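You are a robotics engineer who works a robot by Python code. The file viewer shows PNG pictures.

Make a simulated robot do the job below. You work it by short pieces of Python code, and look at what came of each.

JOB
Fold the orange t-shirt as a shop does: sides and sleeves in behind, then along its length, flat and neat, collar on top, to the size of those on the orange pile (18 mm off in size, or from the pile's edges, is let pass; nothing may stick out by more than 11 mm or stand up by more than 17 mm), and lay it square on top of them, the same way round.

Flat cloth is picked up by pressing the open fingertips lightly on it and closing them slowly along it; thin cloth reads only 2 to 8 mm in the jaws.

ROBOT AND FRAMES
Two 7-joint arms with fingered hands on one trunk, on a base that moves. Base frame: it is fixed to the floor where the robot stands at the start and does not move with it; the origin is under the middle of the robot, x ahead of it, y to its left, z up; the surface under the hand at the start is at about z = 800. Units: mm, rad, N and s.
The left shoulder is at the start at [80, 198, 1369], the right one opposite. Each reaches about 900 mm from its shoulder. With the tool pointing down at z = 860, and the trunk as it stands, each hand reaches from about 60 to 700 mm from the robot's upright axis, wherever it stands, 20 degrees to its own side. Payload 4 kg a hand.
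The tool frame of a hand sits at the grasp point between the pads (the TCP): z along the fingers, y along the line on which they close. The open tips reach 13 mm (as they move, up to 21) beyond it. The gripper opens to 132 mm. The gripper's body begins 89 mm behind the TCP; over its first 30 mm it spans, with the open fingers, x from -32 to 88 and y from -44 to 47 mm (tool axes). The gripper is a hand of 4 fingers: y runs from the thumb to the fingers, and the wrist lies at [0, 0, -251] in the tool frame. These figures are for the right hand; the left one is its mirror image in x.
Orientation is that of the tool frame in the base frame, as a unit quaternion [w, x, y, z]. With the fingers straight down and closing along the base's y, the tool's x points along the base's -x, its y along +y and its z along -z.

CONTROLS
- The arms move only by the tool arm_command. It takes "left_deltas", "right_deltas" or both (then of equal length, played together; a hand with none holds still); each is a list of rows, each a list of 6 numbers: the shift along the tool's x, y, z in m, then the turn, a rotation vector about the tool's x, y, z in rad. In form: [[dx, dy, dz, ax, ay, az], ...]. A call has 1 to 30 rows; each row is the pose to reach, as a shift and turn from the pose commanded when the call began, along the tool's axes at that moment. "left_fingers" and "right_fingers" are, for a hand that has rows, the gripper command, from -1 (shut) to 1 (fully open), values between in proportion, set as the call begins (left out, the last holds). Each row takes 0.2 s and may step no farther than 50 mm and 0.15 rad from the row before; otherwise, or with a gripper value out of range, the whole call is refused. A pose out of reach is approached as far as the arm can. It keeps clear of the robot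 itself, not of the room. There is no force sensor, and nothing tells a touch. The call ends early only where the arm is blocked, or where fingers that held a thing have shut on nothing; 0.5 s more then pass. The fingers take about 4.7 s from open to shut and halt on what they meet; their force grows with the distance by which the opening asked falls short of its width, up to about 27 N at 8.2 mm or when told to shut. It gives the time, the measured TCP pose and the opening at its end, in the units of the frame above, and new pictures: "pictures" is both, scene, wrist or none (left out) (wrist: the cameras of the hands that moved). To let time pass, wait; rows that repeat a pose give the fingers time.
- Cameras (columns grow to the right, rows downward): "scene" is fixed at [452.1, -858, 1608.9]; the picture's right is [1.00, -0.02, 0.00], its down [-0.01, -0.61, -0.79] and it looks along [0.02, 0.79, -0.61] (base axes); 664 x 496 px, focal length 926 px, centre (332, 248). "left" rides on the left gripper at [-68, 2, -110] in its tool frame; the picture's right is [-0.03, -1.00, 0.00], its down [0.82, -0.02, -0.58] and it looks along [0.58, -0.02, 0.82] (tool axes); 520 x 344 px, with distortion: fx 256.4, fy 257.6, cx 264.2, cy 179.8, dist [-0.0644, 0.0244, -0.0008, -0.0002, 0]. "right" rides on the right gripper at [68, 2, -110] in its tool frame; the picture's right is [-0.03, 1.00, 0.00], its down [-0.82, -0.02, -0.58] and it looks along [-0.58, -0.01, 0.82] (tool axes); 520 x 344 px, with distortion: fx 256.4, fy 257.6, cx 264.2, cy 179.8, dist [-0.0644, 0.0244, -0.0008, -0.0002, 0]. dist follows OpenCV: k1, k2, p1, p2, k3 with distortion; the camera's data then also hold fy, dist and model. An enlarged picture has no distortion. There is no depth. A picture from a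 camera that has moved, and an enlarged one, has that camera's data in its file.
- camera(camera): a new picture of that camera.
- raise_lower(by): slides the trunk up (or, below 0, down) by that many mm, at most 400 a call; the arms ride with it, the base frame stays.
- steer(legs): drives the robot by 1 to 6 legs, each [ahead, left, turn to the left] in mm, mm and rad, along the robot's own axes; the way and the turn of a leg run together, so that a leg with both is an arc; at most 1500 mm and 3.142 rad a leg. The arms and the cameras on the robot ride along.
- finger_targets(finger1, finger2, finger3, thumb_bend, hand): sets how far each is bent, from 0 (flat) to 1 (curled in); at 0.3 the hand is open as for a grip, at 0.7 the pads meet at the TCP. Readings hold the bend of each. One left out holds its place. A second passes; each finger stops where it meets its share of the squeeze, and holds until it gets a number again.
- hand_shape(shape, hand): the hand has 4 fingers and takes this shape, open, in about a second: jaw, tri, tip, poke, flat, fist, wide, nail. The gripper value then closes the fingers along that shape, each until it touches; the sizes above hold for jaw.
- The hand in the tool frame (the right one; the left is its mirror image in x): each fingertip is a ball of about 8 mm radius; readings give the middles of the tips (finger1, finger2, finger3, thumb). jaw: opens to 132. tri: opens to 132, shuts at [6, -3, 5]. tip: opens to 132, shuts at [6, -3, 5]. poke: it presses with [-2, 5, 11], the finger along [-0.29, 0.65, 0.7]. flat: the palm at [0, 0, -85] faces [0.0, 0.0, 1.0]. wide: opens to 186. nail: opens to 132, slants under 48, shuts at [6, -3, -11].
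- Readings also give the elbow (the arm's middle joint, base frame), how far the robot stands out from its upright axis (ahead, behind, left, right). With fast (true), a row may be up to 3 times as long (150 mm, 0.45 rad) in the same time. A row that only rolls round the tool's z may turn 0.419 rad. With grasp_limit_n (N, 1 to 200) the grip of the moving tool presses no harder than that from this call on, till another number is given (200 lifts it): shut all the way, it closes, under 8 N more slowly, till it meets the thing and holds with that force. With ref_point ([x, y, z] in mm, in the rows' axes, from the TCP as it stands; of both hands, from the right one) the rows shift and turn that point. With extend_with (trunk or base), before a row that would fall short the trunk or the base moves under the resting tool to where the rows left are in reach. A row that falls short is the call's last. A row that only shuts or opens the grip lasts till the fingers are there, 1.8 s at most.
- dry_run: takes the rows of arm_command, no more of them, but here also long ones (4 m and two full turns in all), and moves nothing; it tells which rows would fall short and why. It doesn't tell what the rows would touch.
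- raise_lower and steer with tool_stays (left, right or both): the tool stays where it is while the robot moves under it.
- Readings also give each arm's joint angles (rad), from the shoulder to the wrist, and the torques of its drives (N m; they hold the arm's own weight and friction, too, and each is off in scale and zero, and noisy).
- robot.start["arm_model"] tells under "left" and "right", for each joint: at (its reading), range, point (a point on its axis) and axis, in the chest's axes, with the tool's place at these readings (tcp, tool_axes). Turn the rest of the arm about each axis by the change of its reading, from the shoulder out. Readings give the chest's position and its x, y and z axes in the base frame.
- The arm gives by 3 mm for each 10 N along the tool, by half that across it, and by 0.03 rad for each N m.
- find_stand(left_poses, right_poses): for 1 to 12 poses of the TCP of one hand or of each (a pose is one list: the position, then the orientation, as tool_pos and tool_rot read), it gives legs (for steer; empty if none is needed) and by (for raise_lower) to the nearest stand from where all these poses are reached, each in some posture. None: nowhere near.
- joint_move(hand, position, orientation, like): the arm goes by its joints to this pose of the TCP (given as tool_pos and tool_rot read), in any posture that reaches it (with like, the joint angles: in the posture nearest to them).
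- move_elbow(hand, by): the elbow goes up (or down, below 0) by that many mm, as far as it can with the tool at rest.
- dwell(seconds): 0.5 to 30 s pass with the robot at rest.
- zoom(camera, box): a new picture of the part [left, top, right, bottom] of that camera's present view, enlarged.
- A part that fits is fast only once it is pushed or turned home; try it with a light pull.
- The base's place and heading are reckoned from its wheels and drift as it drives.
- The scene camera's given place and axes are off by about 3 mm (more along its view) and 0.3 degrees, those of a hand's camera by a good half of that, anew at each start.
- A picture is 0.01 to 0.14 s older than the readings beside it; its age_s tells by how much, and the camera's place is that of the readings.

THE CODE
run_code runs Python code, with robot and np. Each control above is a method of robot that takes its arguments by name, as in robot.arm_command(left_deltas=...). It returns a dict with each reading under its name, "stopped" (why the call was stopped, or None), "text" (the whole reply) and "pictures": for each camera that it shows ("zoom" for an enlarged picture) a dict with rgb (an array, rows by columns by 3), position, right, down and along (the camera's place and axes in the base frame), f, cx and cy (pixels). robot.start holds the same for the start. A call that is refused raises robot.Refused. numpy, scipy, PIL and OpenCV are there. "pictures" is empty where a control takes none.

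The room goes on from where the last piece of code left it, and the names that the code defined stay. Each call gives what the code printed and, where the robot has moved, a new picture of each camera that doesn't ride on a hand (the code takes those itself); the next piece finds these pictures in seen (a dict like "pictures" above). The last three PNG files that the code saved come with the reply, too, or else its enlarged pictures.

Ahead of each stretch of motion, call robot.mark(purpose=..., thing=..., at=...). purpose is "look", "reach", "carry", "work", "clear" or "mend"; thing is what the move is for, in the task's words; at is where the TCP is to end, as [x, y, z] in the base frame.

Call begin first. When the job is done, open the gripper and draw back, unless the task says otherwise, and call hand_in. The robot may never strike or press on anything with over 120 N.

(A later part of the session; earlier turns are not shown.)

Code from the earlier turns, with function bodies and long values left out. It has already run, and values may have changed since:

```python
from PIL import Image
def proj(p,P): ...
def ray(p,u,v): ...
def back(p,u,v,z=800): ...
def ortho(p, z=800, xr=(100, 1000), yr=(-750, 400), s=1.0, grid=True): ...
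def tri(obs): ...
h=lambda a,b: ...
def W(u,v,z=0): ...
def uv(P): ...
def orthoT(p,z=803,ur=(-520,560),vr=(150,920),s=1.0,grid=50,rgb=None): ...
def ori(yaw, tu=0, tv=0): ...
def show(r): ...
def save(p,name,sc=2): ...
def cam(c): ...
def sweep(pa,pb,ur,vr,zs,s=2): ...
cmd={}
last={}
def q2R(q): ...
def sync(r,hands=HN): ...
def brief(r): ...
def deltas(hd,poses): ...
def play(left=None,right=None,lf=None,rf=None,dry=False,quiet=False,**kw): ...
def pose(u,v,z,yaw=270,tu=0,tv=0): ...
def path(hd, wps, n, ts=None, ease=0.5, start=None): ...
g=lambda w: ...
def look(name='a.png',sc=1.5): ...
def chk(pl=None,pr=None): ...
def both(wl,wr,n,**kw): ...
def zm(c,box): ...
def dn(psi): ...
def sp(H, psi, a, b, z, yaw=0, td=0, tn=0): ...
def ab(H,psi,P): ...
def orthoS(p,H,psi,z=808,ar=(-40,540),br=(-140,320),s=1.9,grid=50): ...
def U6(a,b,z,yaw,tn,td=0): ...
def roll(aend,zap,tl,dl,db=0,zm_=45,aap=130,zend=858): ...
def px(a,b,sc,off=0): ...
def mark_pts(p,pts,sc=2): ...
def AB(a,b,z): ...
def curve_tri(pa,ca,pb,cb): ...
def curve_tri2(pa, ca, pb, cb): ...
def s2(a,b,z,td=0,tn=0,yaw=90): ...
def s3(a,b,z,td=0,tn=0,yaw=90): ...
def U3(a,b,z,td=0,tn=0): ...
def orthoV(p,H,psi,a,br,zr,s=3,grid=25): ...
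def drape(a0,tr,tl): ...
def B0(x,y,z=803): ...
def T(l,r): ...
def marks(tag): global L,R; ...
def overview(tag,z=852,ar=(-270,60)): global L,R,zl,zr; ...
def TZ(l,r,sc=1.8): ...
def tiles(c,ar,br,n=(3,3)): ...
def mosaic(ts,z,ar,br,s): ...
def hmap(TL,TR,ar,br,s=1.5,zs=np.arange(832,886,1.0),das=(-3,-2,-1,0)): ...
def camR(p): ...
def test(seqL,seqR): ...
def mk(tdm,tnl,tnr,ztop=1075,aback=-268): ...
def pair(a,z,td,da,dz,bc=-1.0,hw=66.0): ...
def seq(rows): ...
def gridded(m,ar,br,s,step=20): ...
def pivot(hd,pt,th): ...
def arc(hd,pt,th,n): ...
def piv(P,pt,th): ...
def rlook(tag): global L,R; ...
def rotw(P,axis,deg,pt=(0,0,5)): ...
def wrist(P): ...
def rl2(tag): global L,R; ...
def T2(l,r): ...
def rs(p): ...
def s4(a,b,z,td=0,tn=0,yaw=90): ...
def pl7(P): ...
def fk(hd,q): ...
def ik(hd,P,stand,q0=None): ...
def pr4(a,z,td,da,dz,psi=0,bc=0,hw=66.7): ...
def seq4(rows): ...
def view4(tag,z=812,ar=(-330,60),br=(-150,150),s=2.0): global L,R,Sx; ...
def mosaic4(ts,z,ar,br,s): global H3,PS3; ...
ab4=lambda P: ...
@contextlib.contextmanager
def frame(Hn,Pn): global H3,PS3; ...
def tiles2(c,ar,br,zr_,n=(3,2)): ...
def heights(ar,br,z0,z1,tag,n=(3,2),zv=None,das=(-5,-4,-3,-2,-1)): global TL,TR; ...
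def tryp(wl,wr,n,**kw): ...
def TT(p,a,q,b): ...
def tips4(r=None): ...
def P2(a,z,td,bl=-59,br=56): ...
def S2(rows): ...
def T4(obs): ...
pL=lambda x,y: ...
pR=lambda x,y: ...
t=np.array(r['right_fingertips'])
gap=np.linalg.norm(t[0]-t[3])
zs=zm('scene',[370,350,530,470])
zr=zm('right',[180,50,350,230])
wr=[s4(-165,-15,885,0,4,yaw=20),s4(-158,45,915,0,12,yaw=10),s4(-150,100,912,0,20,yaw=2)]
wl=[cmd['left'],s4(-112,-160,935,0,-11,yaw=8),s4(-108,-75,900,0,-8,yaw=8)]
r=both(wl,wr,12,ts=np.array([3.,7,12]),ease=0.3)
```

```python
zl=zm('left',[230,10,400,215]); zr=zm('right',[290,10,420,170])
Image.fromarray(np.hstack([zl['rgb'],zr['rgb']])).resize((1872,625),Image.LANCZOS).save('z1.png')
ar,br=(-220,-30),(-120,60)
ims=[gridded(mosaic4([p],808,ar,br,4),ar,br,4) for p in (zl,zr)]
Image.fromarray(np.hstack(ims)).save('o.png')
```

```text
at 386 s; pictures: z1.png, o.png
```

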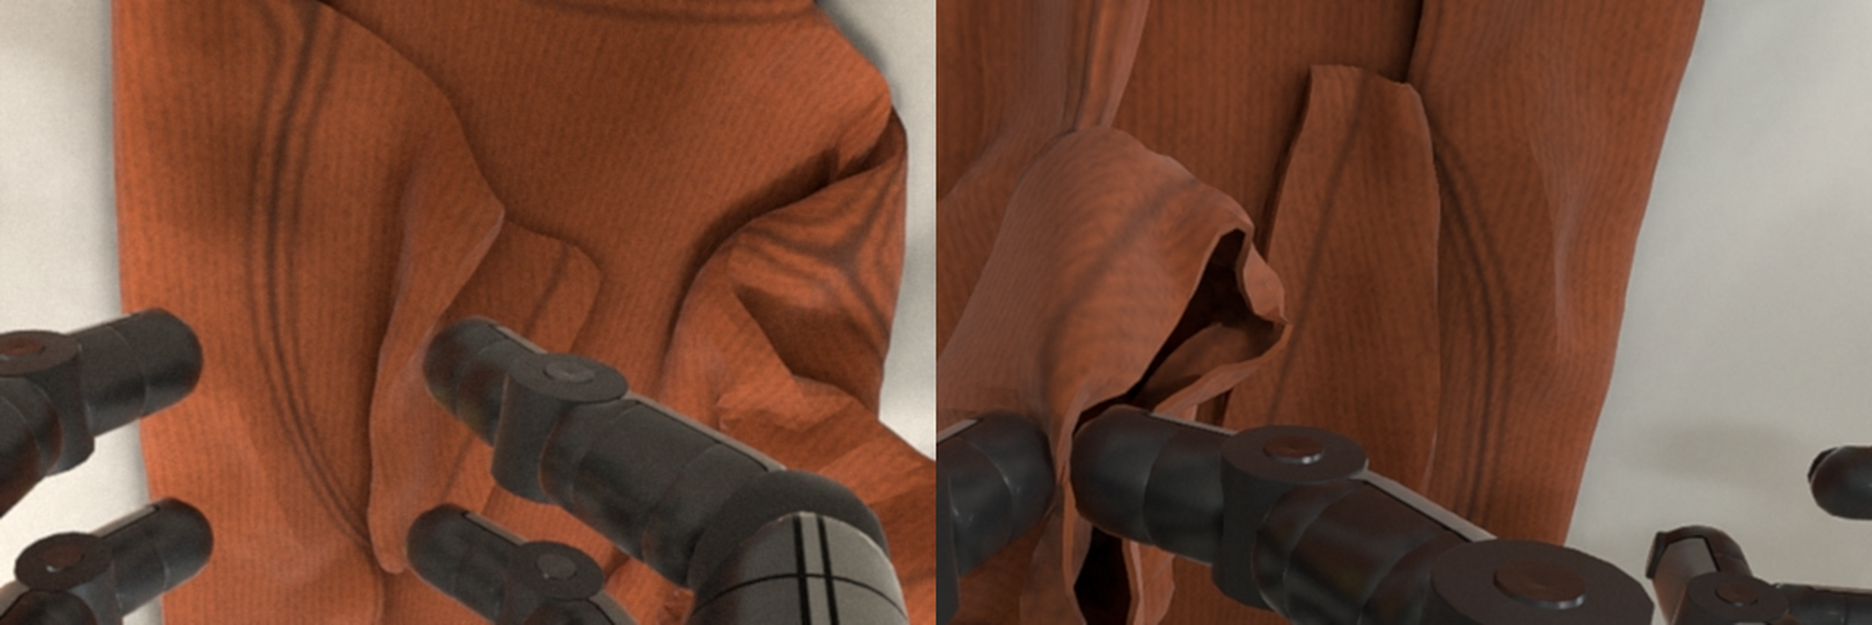

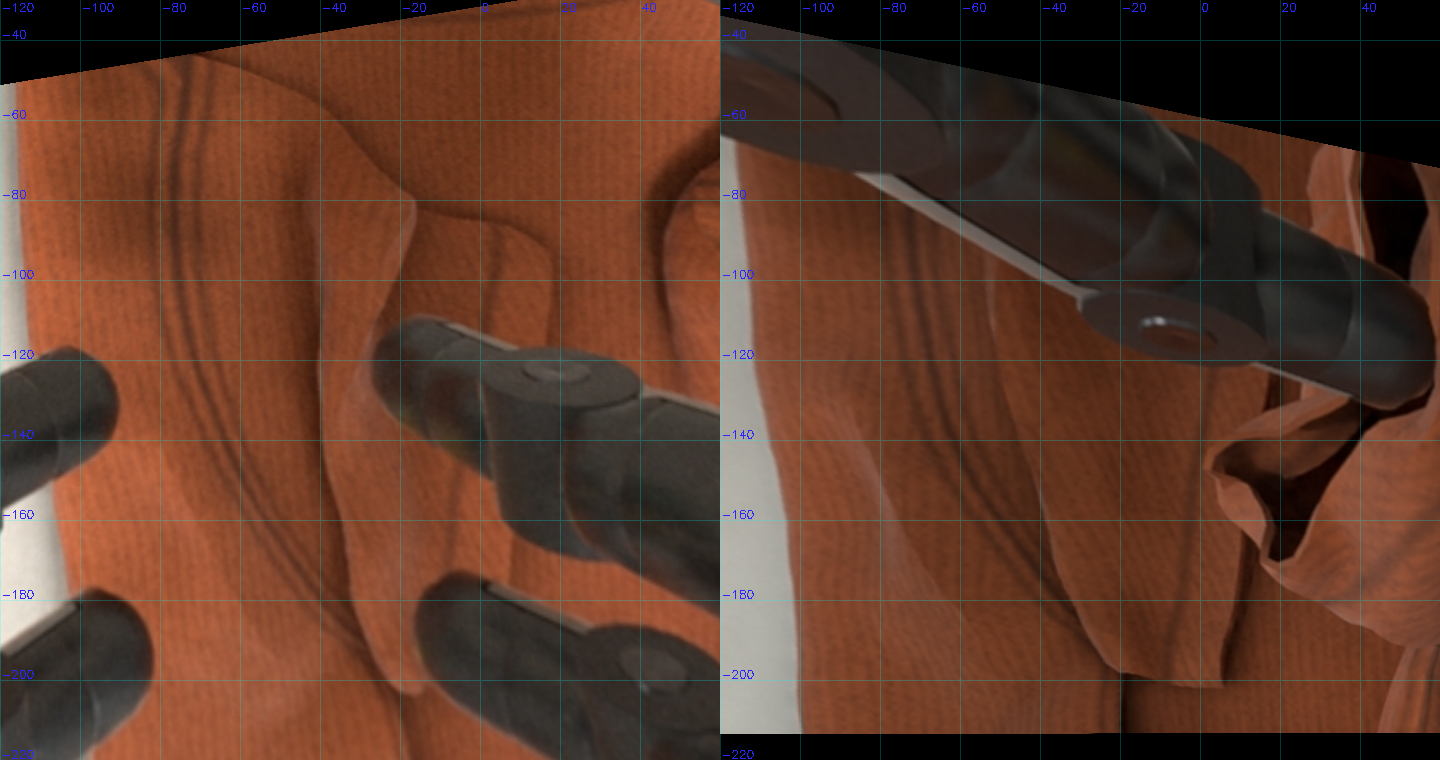

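```python
wl=[s4(-121,-36,850,0,-2,yaw=6),s4(-123,-32,815.8,0,0,yaw=5)]
wr=[s4(-142,104,917,0,20,yaw=0),s4(-136,106,920,0,20,yaw=0)]
robot.mark(purpose='mend',thing='orange t-shirt left sleeve',at=[float(x) for x in wl[-1][0]])
r=both(wl,wr,7)
tips4(); L,R=look('a.png')
```

```text
t 388.3 stopped None chest [75.1, 17.9, 1394.1]
left uvz [ 76.9 632.6 817.9] err [-0.1  0.6  2.1] rot [-0.006  0.001  0.001] w 36.0 tips [[-18.3, 26.5, 6.4], [19.4, 26.1, 4.7], [18.6, -26.1, 5.3], [-19.4, -25.4, 5.3]] 
   q [-0.316, 0.414, 0.454, 0.531, 2.637, 1.665, -1.66] tq [0.45, 14.0, 10.74, 5.19, -0.05, -0.12, -0.02]
right uvz [-60.6 619.4 920.1] err [0.4 0.4 0.1] rot [-0.001 -0.004  0.002] w 0.8 tips [[17.9, 11.0, 3.1], [-17.8, 8.0, 2.6], [-17.2, -7.6, 3.0], [17.9, -4.9, 2.9]] 
   q [-0.028, 0.206, 0.508, 1.077, 2.709, 2.211, 0.88] tq [0.09, 14.41, 12.47, 7.25, 0.32, 0.09, -0.01]
left [[-106.4, -59.9, 811.6], [-144.0, -56.2, 813.1], [-138.5, -4.3, 812.5], [-100.8, -8.3, 812.7]]
right [[-153.5, 94.2, 920.9], [-117.8, 97.2, 920.4], [-118.4, 111.7, 914.7], [-153.5, 109.3, 915.7]]
at 388 s; pictures: scene, a.png
```

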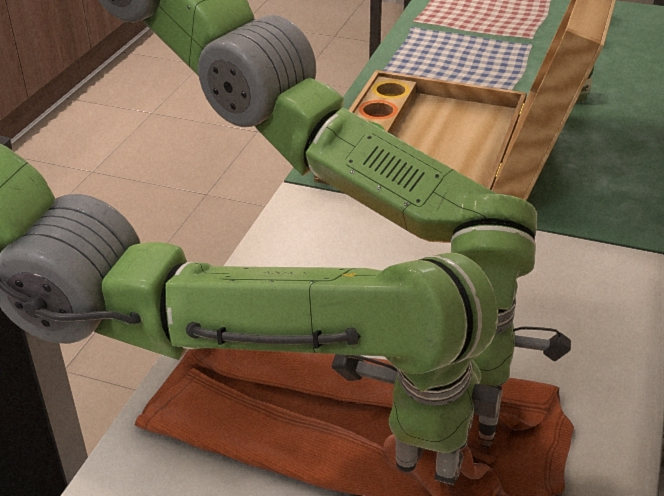

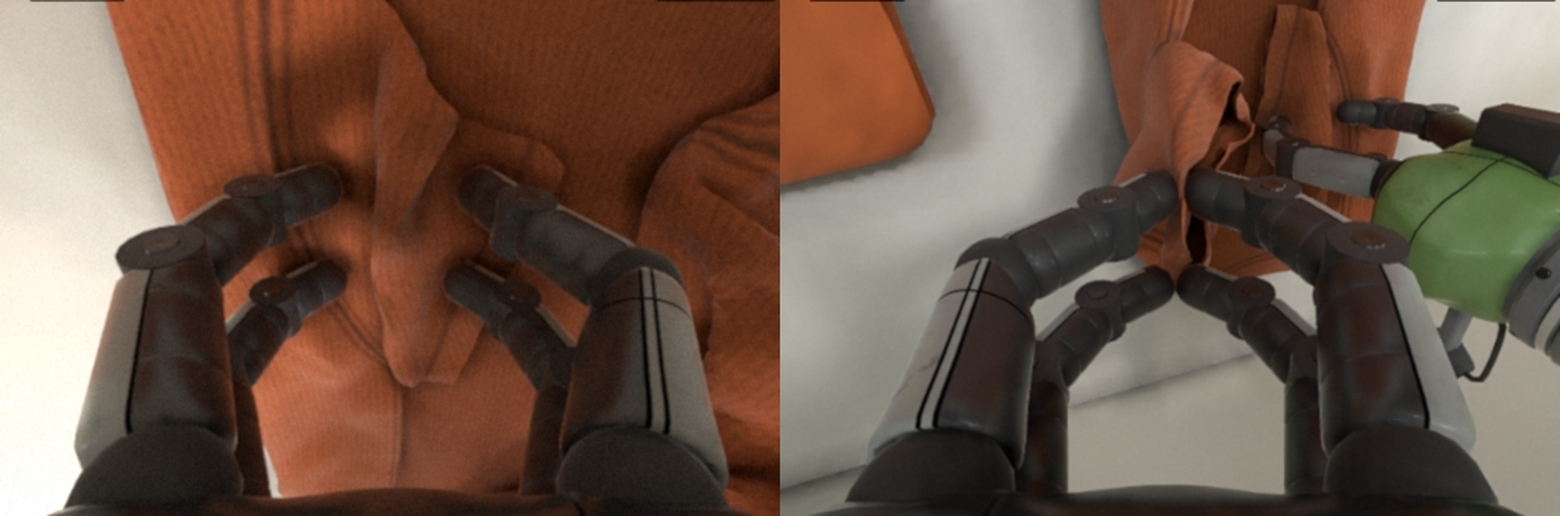

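```python
wl=[s4(-119,-5,816.2,0,0,yaw=2)]
robot.mark(purpose='mend',thing='orange t-shirt left sleeve',at=[float(x) for x in wl[-1][0]])
pl=path('left',wl,7,ease=0); ok,t=chk(pl,[cmd['right']]*7); print(ok,t)
if ok:
    r=play(pl,[cmd['right']]*7,lf=g(72)); tips4(); view4('a',z=808,ar=(-300,20),s=2.0)
```

```text
True 
t 390.3 stopped None chest [75.6, 17.6, 1394.1]
left uvz [ 50.5 635.8 816.9] err [ 0.5 -0.2  0.7] rot [-0.005  0.005  0.007] w 34.9 tips [[-17.4, 22.1, 4.6], [18.1, 21.7, 4.0], [18.4, -20.8, 3.5], [-18.2, -24.3, 4.4]] 
   q [-0.365, 0.506, 0.379, 0.476, 2.649, 1.621, -1.641] tq [0.31, 15.04, 11.84, 6.04, -0.02, 0.07, -0.03]
right uvz [-60.7 619.5 920.1] err [0.3 0.5 0.1] rot [-0.001 -0.004  0.002] w 0.8 tips [[17.9, 11.0, 3.1], [-17.8, 8.0, 2.6], [-17.2, -7.6, 3.0], [17.9, -4.9, 2.9]] 
   q [-0.028, 0.204, 0.51, 1.079, 2.709, 2.211, 0.88] tq [-0.1, 14.15, 12.47, 6.99, 0.36, 0.13, 0.02]
left [[-102.7, -28.3, 812.5], [-138.2, -26.4, 812.9], [-136.7, 16.0, 813.2], [-100.0, 18.0, 812.5]]
right [[-153.4, 94.3, 920.9], [-117.7, 97.2, 920.4], [-118.3, 111.8, 914.7], [-153.4, 109.3, 915.7]]
at 391 s; pictures: scene, a.png, ao.png
```

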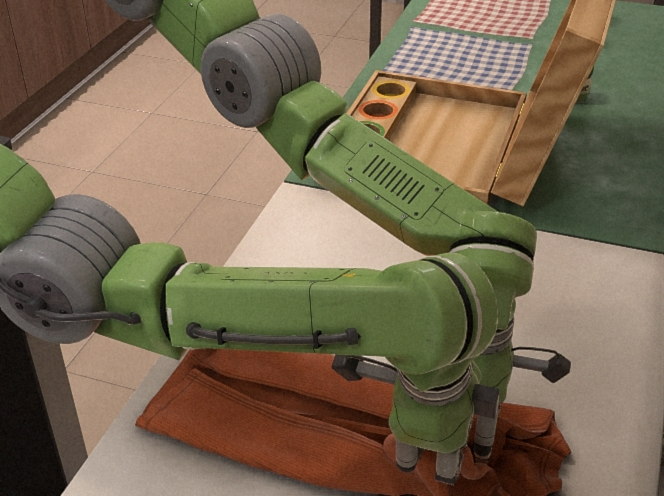

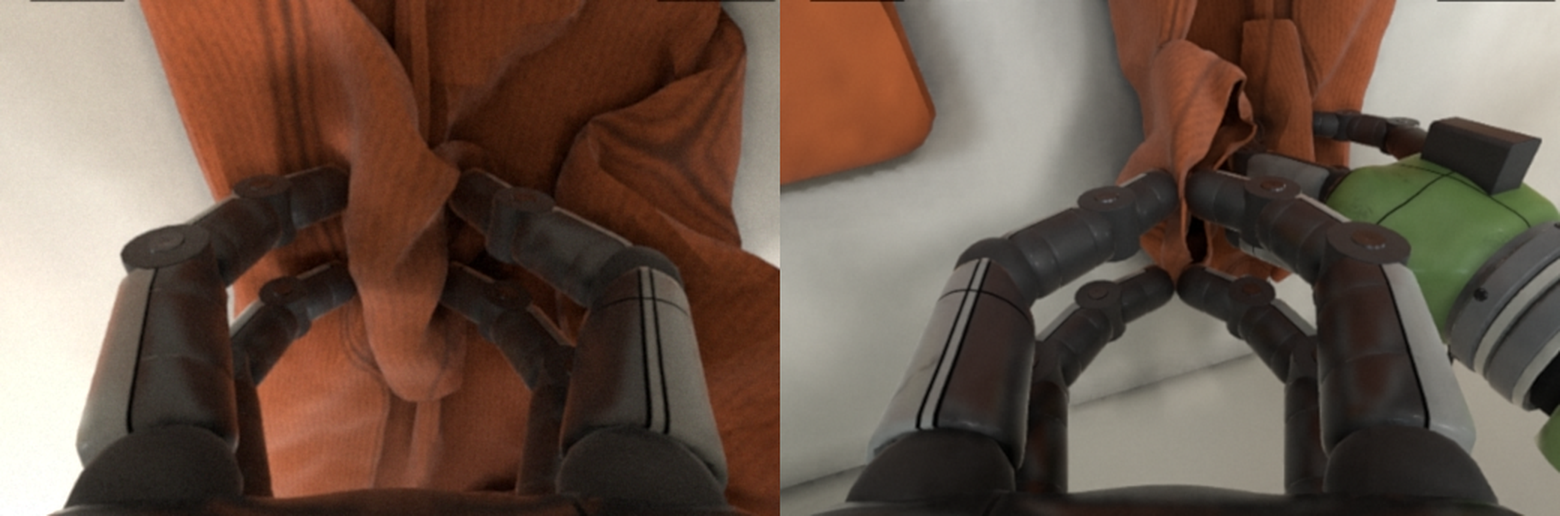

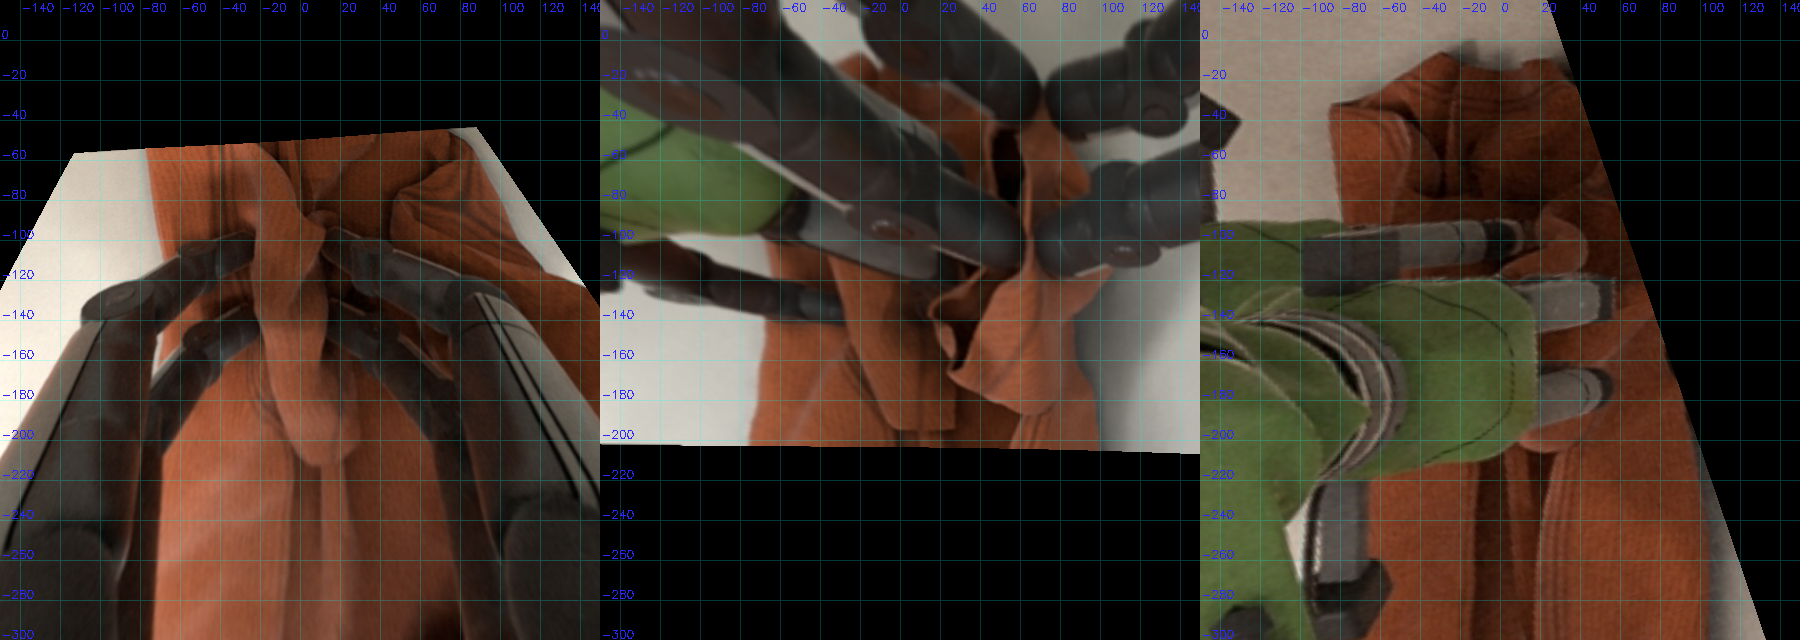

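```python
print(last['text'][:1800]); print(g(72))
L,R=look('a.png')
zs=zm('scene',[330,350,600,496]); Image.fromarray(zs['rgb']).resize((1300,970),Image.LANCZOS).save('z2.png')
```

```text
clock: 390.3
left_tool_pos: [614.7, -170.0, 816.9]
left_tool_rot: [0.003, 0.153, 0.988, 0.002]
left_grip_width: 34.9
left_shape: jaw
left_bend: [0.62, 0.63, 0.63, 0.59]
left_fingertips: [[-17.4, 22.1, 4.6], [18.1, 21.7, 4.0], [18.4, -20.8, 3.5], [-18.2, -24.3, 4.4]]
left_joint angles: [-0.365, 0.506, 0.379, 0.476, 2.649, 1.621, -1.641]
left_joint torques: [0.31, 15.04, 11.84, 6.04, -0.02, 0.07, -0.03]
left_elbow: [392.0, 22.0, 1169.0]
right_tool_pos: [561.4, -268.9, 920.1]
right_tool_rot: [0.03, 0.17, 0.97, 0.169]
right_grip_width: 0.8
right_shape: fingers
right_bend: [0.69, 0.71, 0.71, 0.71]
right_fingertips: [[17.9, 11.0, 3.1], [-17.8, 8.0, 2.6], [-17.2, -7.6, 3.0], [17.9, -4.9, 2.9]]
right_joint angles: [-0.028, 0.204, 0.51, 1.079, 2.709, 2.211, 0.88]
right_joint torques: [-0.1, 14.15, 12.47, 6.99, 0.36, 0.13, 0.02]
right_elbow: [241.0, -249.0, 1126.0]
left joints allow a turn about the tool's z of: [1.396, -4.712]
right joints allow a turn about the tool's z of: [2.094, -3.84]
trunk travel left (down, up): [-804.0, 36.0]
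robot x, y, heading: [70.9, 22.1, -0.356]
stands out: [670.0, 280.0, 280.0, 280.0]
chest position: [75.6, 17.6, 1394.1]
chest axes: [[0.9372, -0.3487, -0.0027], [0.3487, 0.9373, 0.0005], [0.0023, -0.0014, 1.0]]
0.09090909090909083
at 391 s; pictures: a.png, z2.png
```

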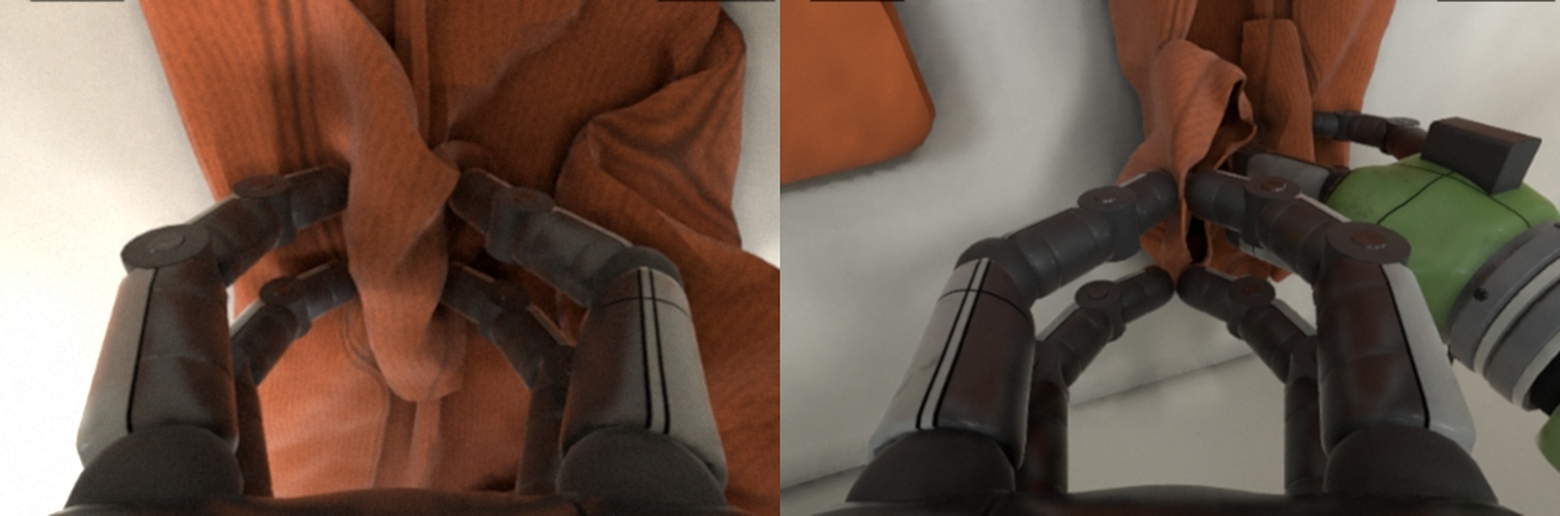

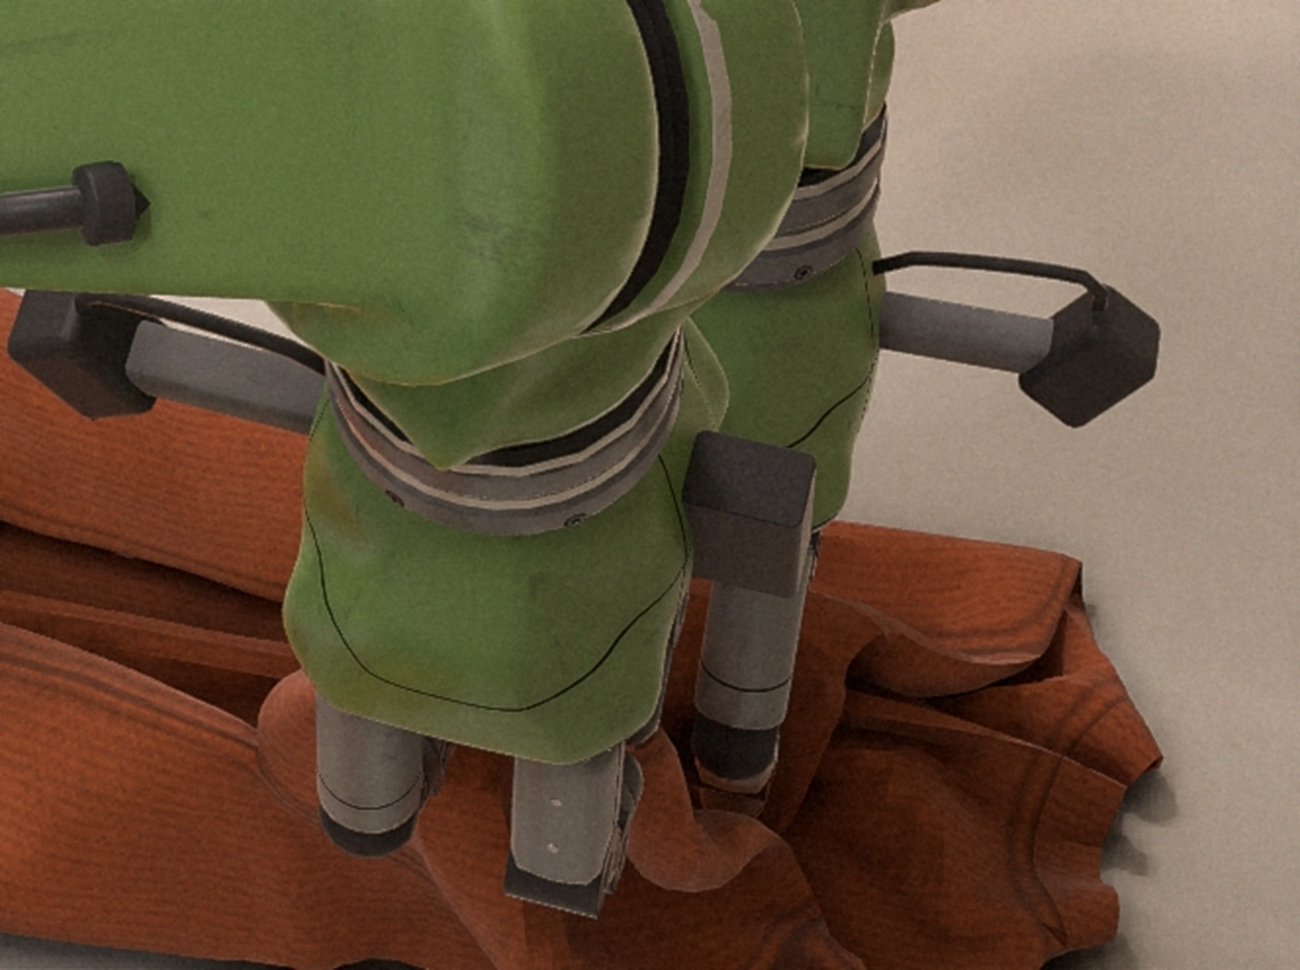

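```python
wl=[s4(-119.5,-8,823.3,0,-20,yaw=2),s4(-120,-36,823.3,0,-20,yaw=3)]
robot.mark(purpose='mend',thing='orange t-shirt left side',at=[float(x) for x in wl[-1][0]])
pl=path('left',wl,9,ts=np.array([4.,9]),ease=0); ok,t=chk(pl,[cmd['right']]*9); print(ok,t)
if ok:
    r=play(pl,[cmd['right']]*9,lf=g(32)); tips4(); view4('a',z=808,ar=(-300,20),s=2.0)
    zs=zm('scene',[330,350,600,496]); Image.fromarray(zs['rgb']).resize((1300,970),Image.LANCZOS).save('z2.png')
```

```text
False left hand would fall short: row 4, 5, 6, 7, 8, 9 (row 4: joint 5 at its end (1 is at the shoulder); short by 1.0 mm and 0.087 rad; another posture of the arm reaches the last pose; with extend_with the robot looks for a place from which the rows are in reach)
at 391 s; pictures: scene
```

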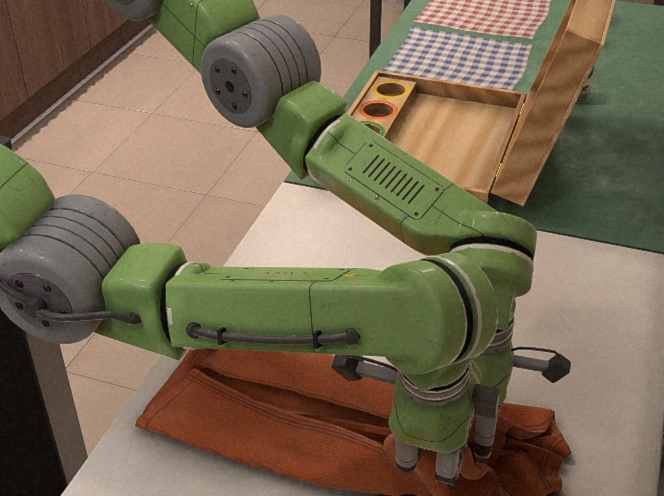

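```python
def leanpose(a,bo,zc,tn,yaw,hy=24):
    t=np.radians(-tn); return s4(a,bo+hy*np.cos(t)-4.5*np.sin(t),zc+hy*np.sin(t)+4.5*np.cos(t),0,tn,yaw=yaw)
for tn in (-15,-13,-11,-9):
    wl=[leanpose(-119.5,-28,811.3,tn,2),leanpose(-120,-57,811.3,tn,3)]
    pl=path('left',wl,8,ts=np.array([3.,8]),ease=0); ok,t=chk(pl,[cmd['right']]*8); print(tn,ok,t)
    if ok: break
if ok:
    robot.mark(purpose='mend',thing='orange t-shirt left side',at=[float(x) for x in wl[-1][0]])
    r=play(pl,[cmd['right']]*8,lf=g(32)); tips4(); view4('a',z=808,ar=(-300,20),s=2.0)
    zs=zm('scene',[330,350,600,496]); Image.fromarray(zs['rgb']).resize((1300,970),Image.LANCZOS).save('z2.png')
```

```text
-15 True 
t 392.9 stopped None chest [75.8, 18.0, 1391.5]
left uvz [ 80.7 634.9 822.2] err [ 0.7 -0.1  0.3] rot [-0.003  0.005 -0.   ] w 23.7 tips [[-17.8, 18.3, 4.6], [17.8, 17.3, 4.7], [18.1, -16.8, 4.5], [-17.6, -18.7, 4.8]] 
   q [-0.185, 0.398, 0.264, 0.834, 2.862, 1.735, -1.887] tq [0.57, 14.95, 11.84, 6.2, 0.14, 0.05, -0.03]
right uvz [-60.3 619.4 920.3] err [0.7 0.4 0.3] rot [-0.001 -0.004  0.002] w 0.8 tips [[17.9, 11.0, 3.1], [-17.8, 8.0, 2.6], [-17.2, -7.6, 3.0], [17.9, -4.9, 2.9]] 
   q [-0.028, 0.202, 0.517, 1.082, 2.702, 2.224, 0.874] tq [-0.23, 14.52, 12.56, 7.23, 0.3, 0.11, 0.02]
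left [[-103.3, -53.1, 812.9], [-138.8, -50.3, 813.4], [-137.3, -17.4, 822.3], [-101.6, -17.3, 822.1]]
right [[-153.5, 93.9, 921.1], [-117.8, 96.9, 920.6], [-118.4, 111.4, 914.9], [-153.5, 109.0, 915.9]]
at 393 s; pictures: scene, a.png, ao.png, z2.png
```

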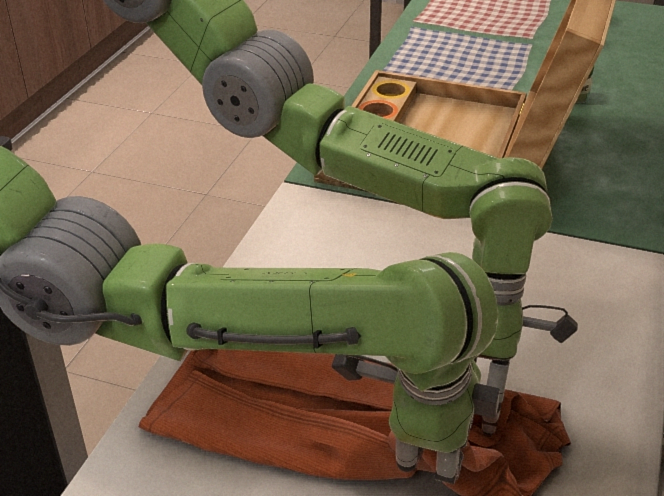

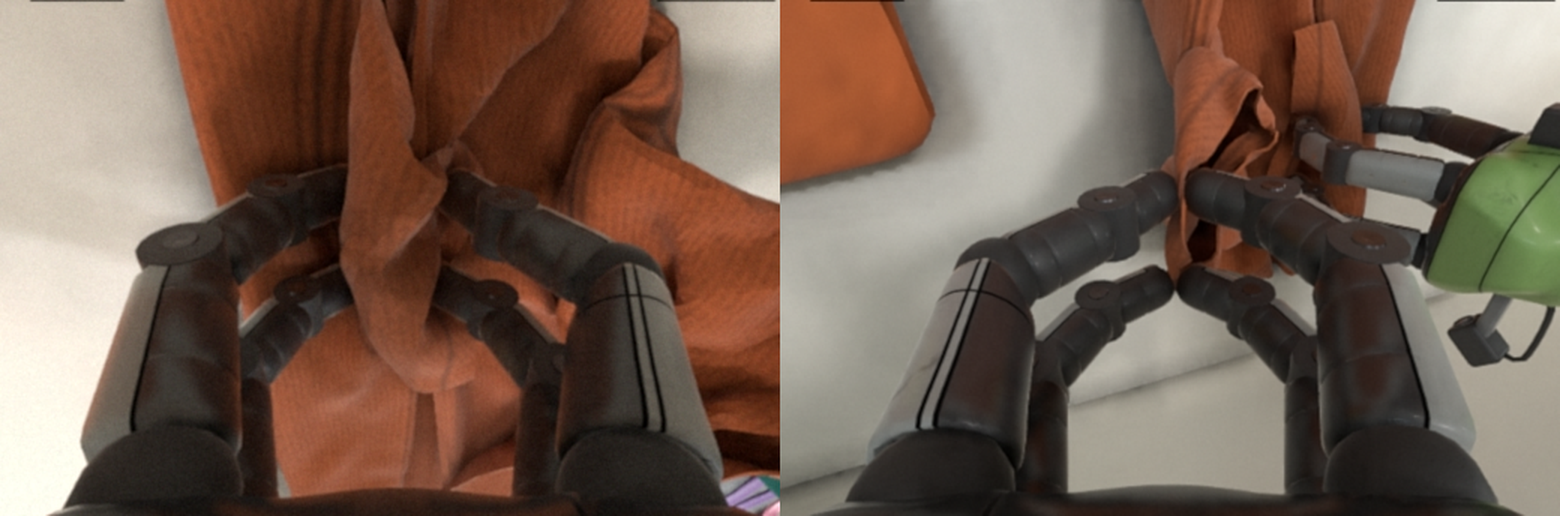

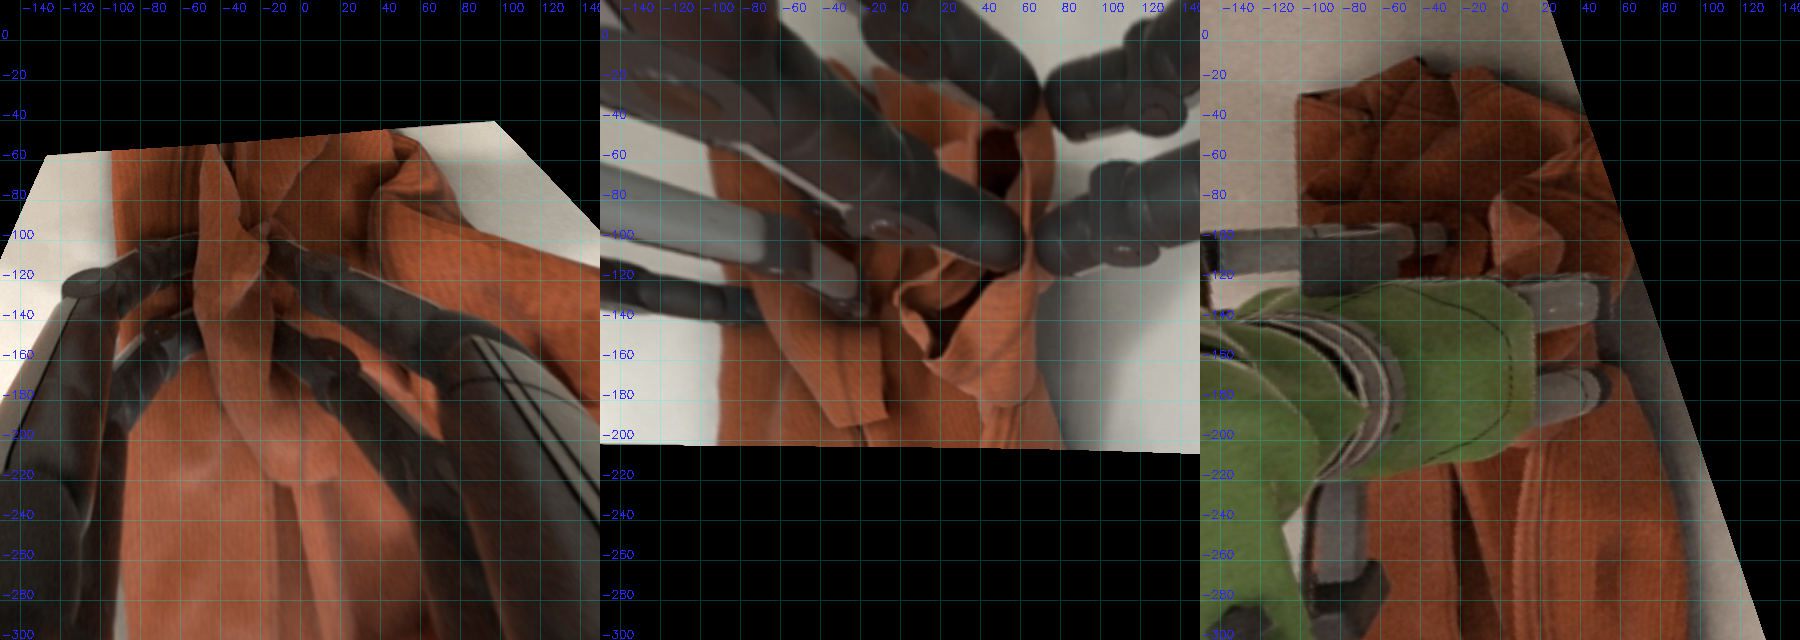

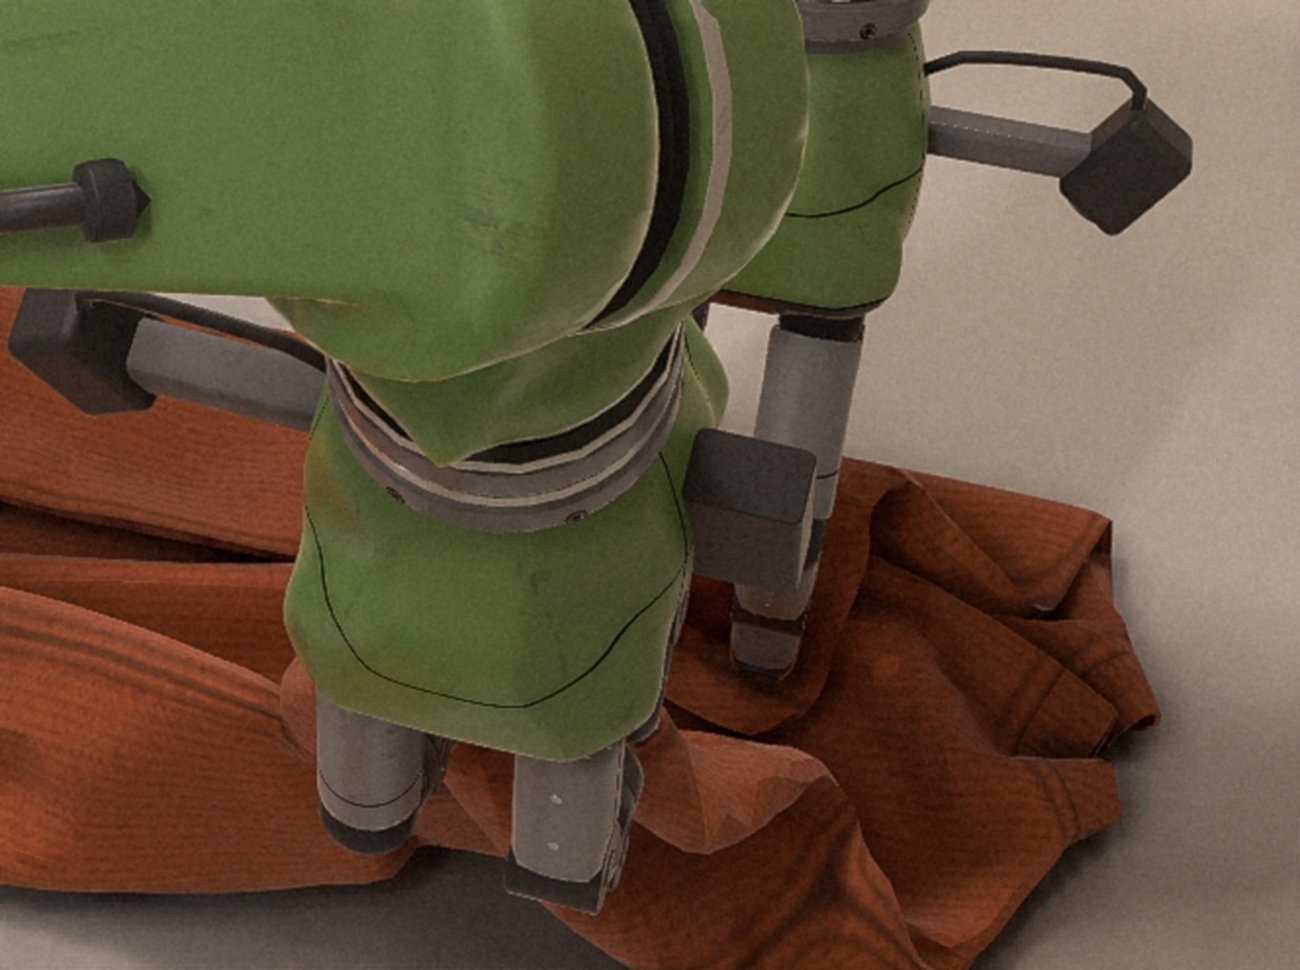

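```python
L,R=look('a.png',1.6)
Sx=cam('scene'); save(Sx,'s.png',1.5)
# find the scene box
def proj(p,P):
    d=np.array(P,float)-np.array(p['position']); z=d@np.array(p['along'])
    return p['cx']+p['f']*(d@np.array(p['right']))/z, p['cy']+p['f']*(d@np.array(p['down']))/z
for a,b in ((0,-100),(0,100),(-480,-100),(-480,100)):
    print(a,b,np.round(proj(Sx,s4(a,b,805)[0])))
tips4()
```

```text
0 -100 [583. 410.]
0 100 [559. 551.]
-480 -100 [207. 321.]
-480 100 [133. 432.]
left [[-103.3, -53.1, 812.9], [-138.8, -50.3, 813.4], [-137.3, -17.4, 822.3], [-101.6, -17.3, 822.1]]
right [[-153.5, 93.9, 921.1], [-117.8, 96.9, 920.6], [-118.4, 111.4, 914.9], [-153.5, 109.0, 915.9]]
at 393 s; pictures: a.png, s.png
```

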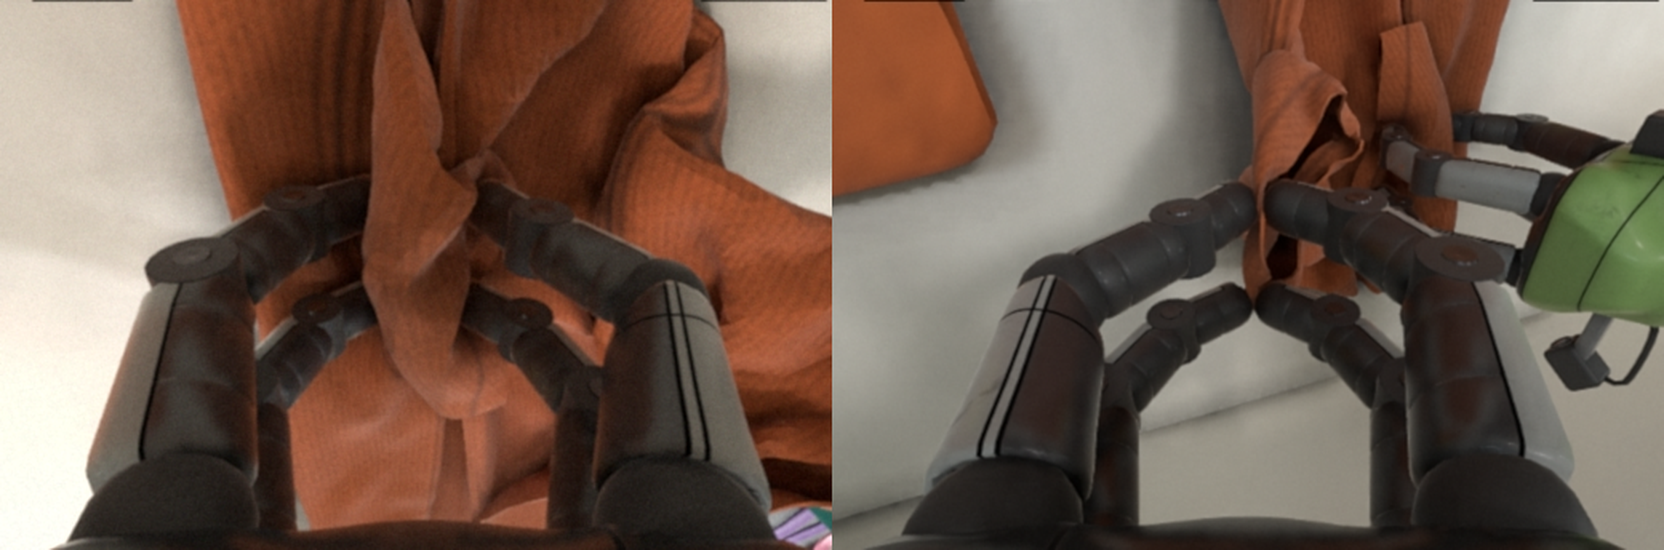

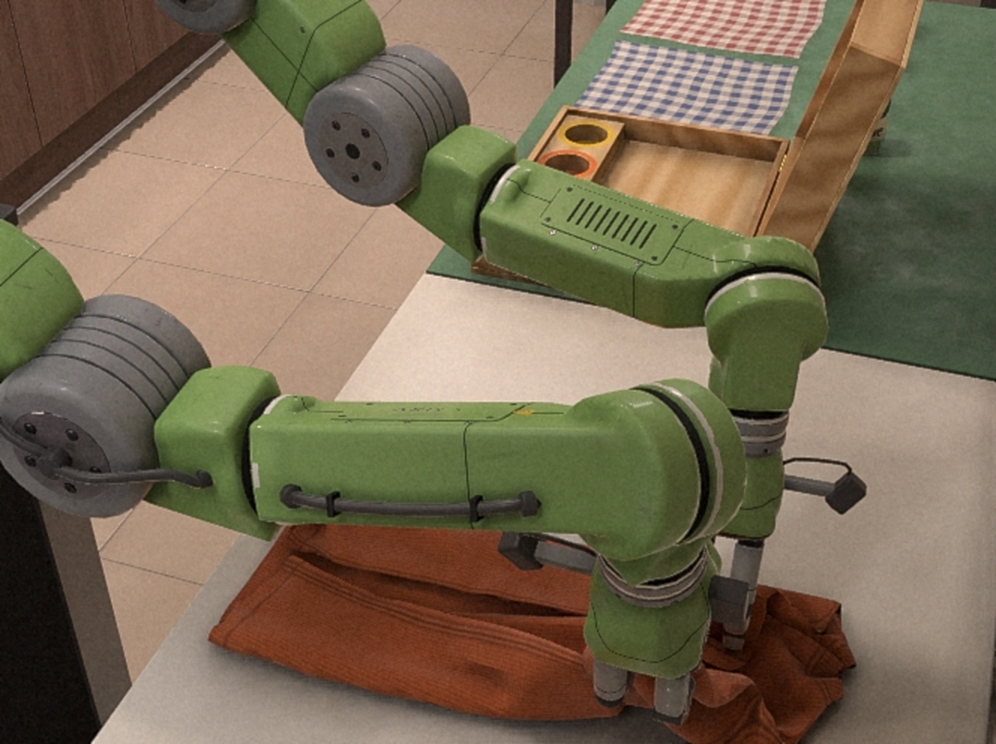

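```python
for p in (L,R,Sx): print(ab4(p['position']).round(0), (ab4(np.array(p['position'])+100*np.array(p['along']))-ab4(p['position'])).round(0))
z=zm('scene',[380,330,600,496]); save(z,'z.png',2)
view4('v',812,(-330,60),(-150,150),1.8)
```

```text
[-52. -69. 926.] [-58.  25. -78.]
[-203.  142. 1024.] [ 58. -26. -77.]
[ -37.  697. 1609.] [-26. -75. -61.]
Traceback (most recent call last):
  File "code208", line 3, in <module>
    view4('v',812,(-330,60),(-150,150),1.8)
    ~~~~~^^^^^^^^^^^^^^^^^^^^^^^^^^^^^^^^^^
  File "code137", line 7, in view4
    ims=[gridded(mosaic4([p],z,ar,br,s),ar,br,s) for p in (L,R,Sx)]
                 ~~~~~~~^^^^^^^^^^^^^^^
  File "code137", line 12, in mosaic4
    try: return mosaic(ts,z,ar,br,s)
                ~~~~~~^^^^^^^^^^^^^^
  File "code101", line 15, in mosaic
    q=proj(p,Pw).astype(np.float32); hh,ww=p['rgb'].shape[:2]
      ^^^^^^^^^^^^^^^^^
AttributeError: 'tuple' object has no attribute 'astype'
at 393 s; pictures: z.png, v.png
```

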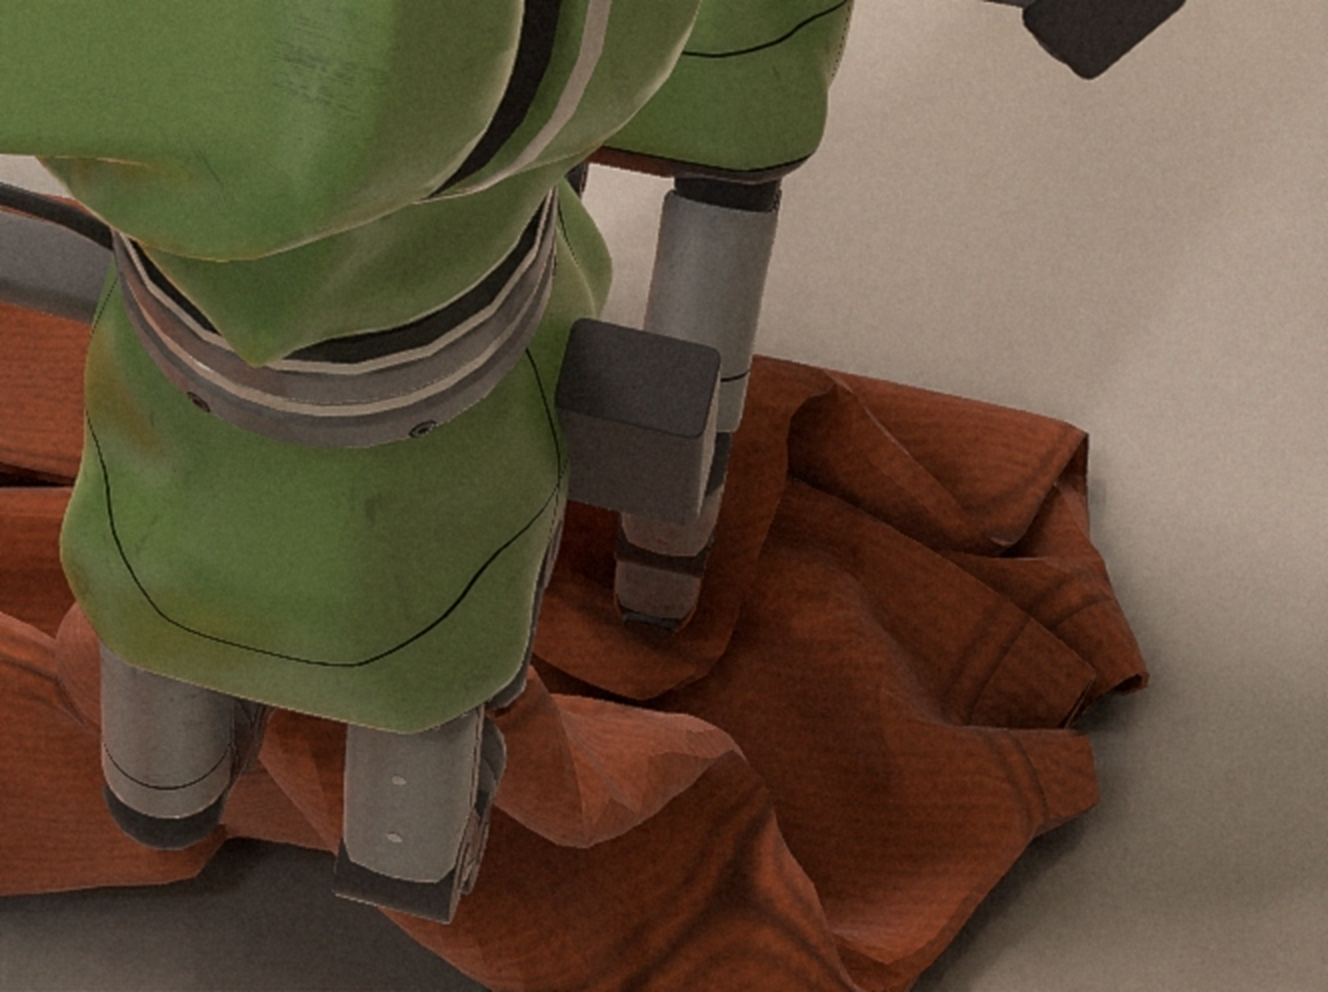

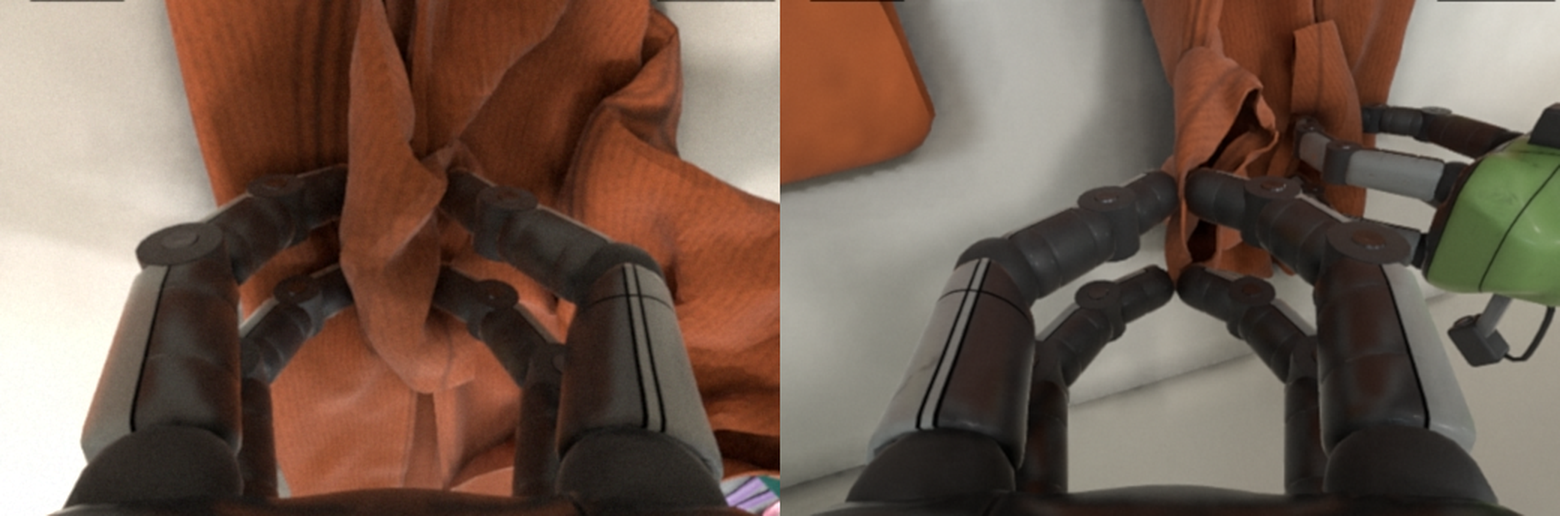

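```python
def proj(p,P):
    d=np.asarray(P,float)-np.asarray(p['position']); z=d@np.asarray(p['along'])
    z=np.where(z<1,1,z)
    x=(d@np.asarray(p['right']))/z; y=(d@np.asarray(p['down']))/z
    if p.get('dist') is not None:
        k1,k2,p1,p2,k3=p['dist']; r2=np.minimum(x*x+y*y,4.0); f_=1+k1*r2+k2*r2*r2+k3*r2**3
        x,y=x*f_+2*p1*x*y+p2*(r2+2*x*x), y*f_+p1*(r2+2*y*y)+2*p2*x*y
    return np.stack([p['cx']+p['f']*x,p['cy']+p.get('fy',p['f'])*y],-1)
view4('v',812,(-330,60),(-150,150),1.8)
```

```text
at 393 s; pictures: v.png, vo.png
```

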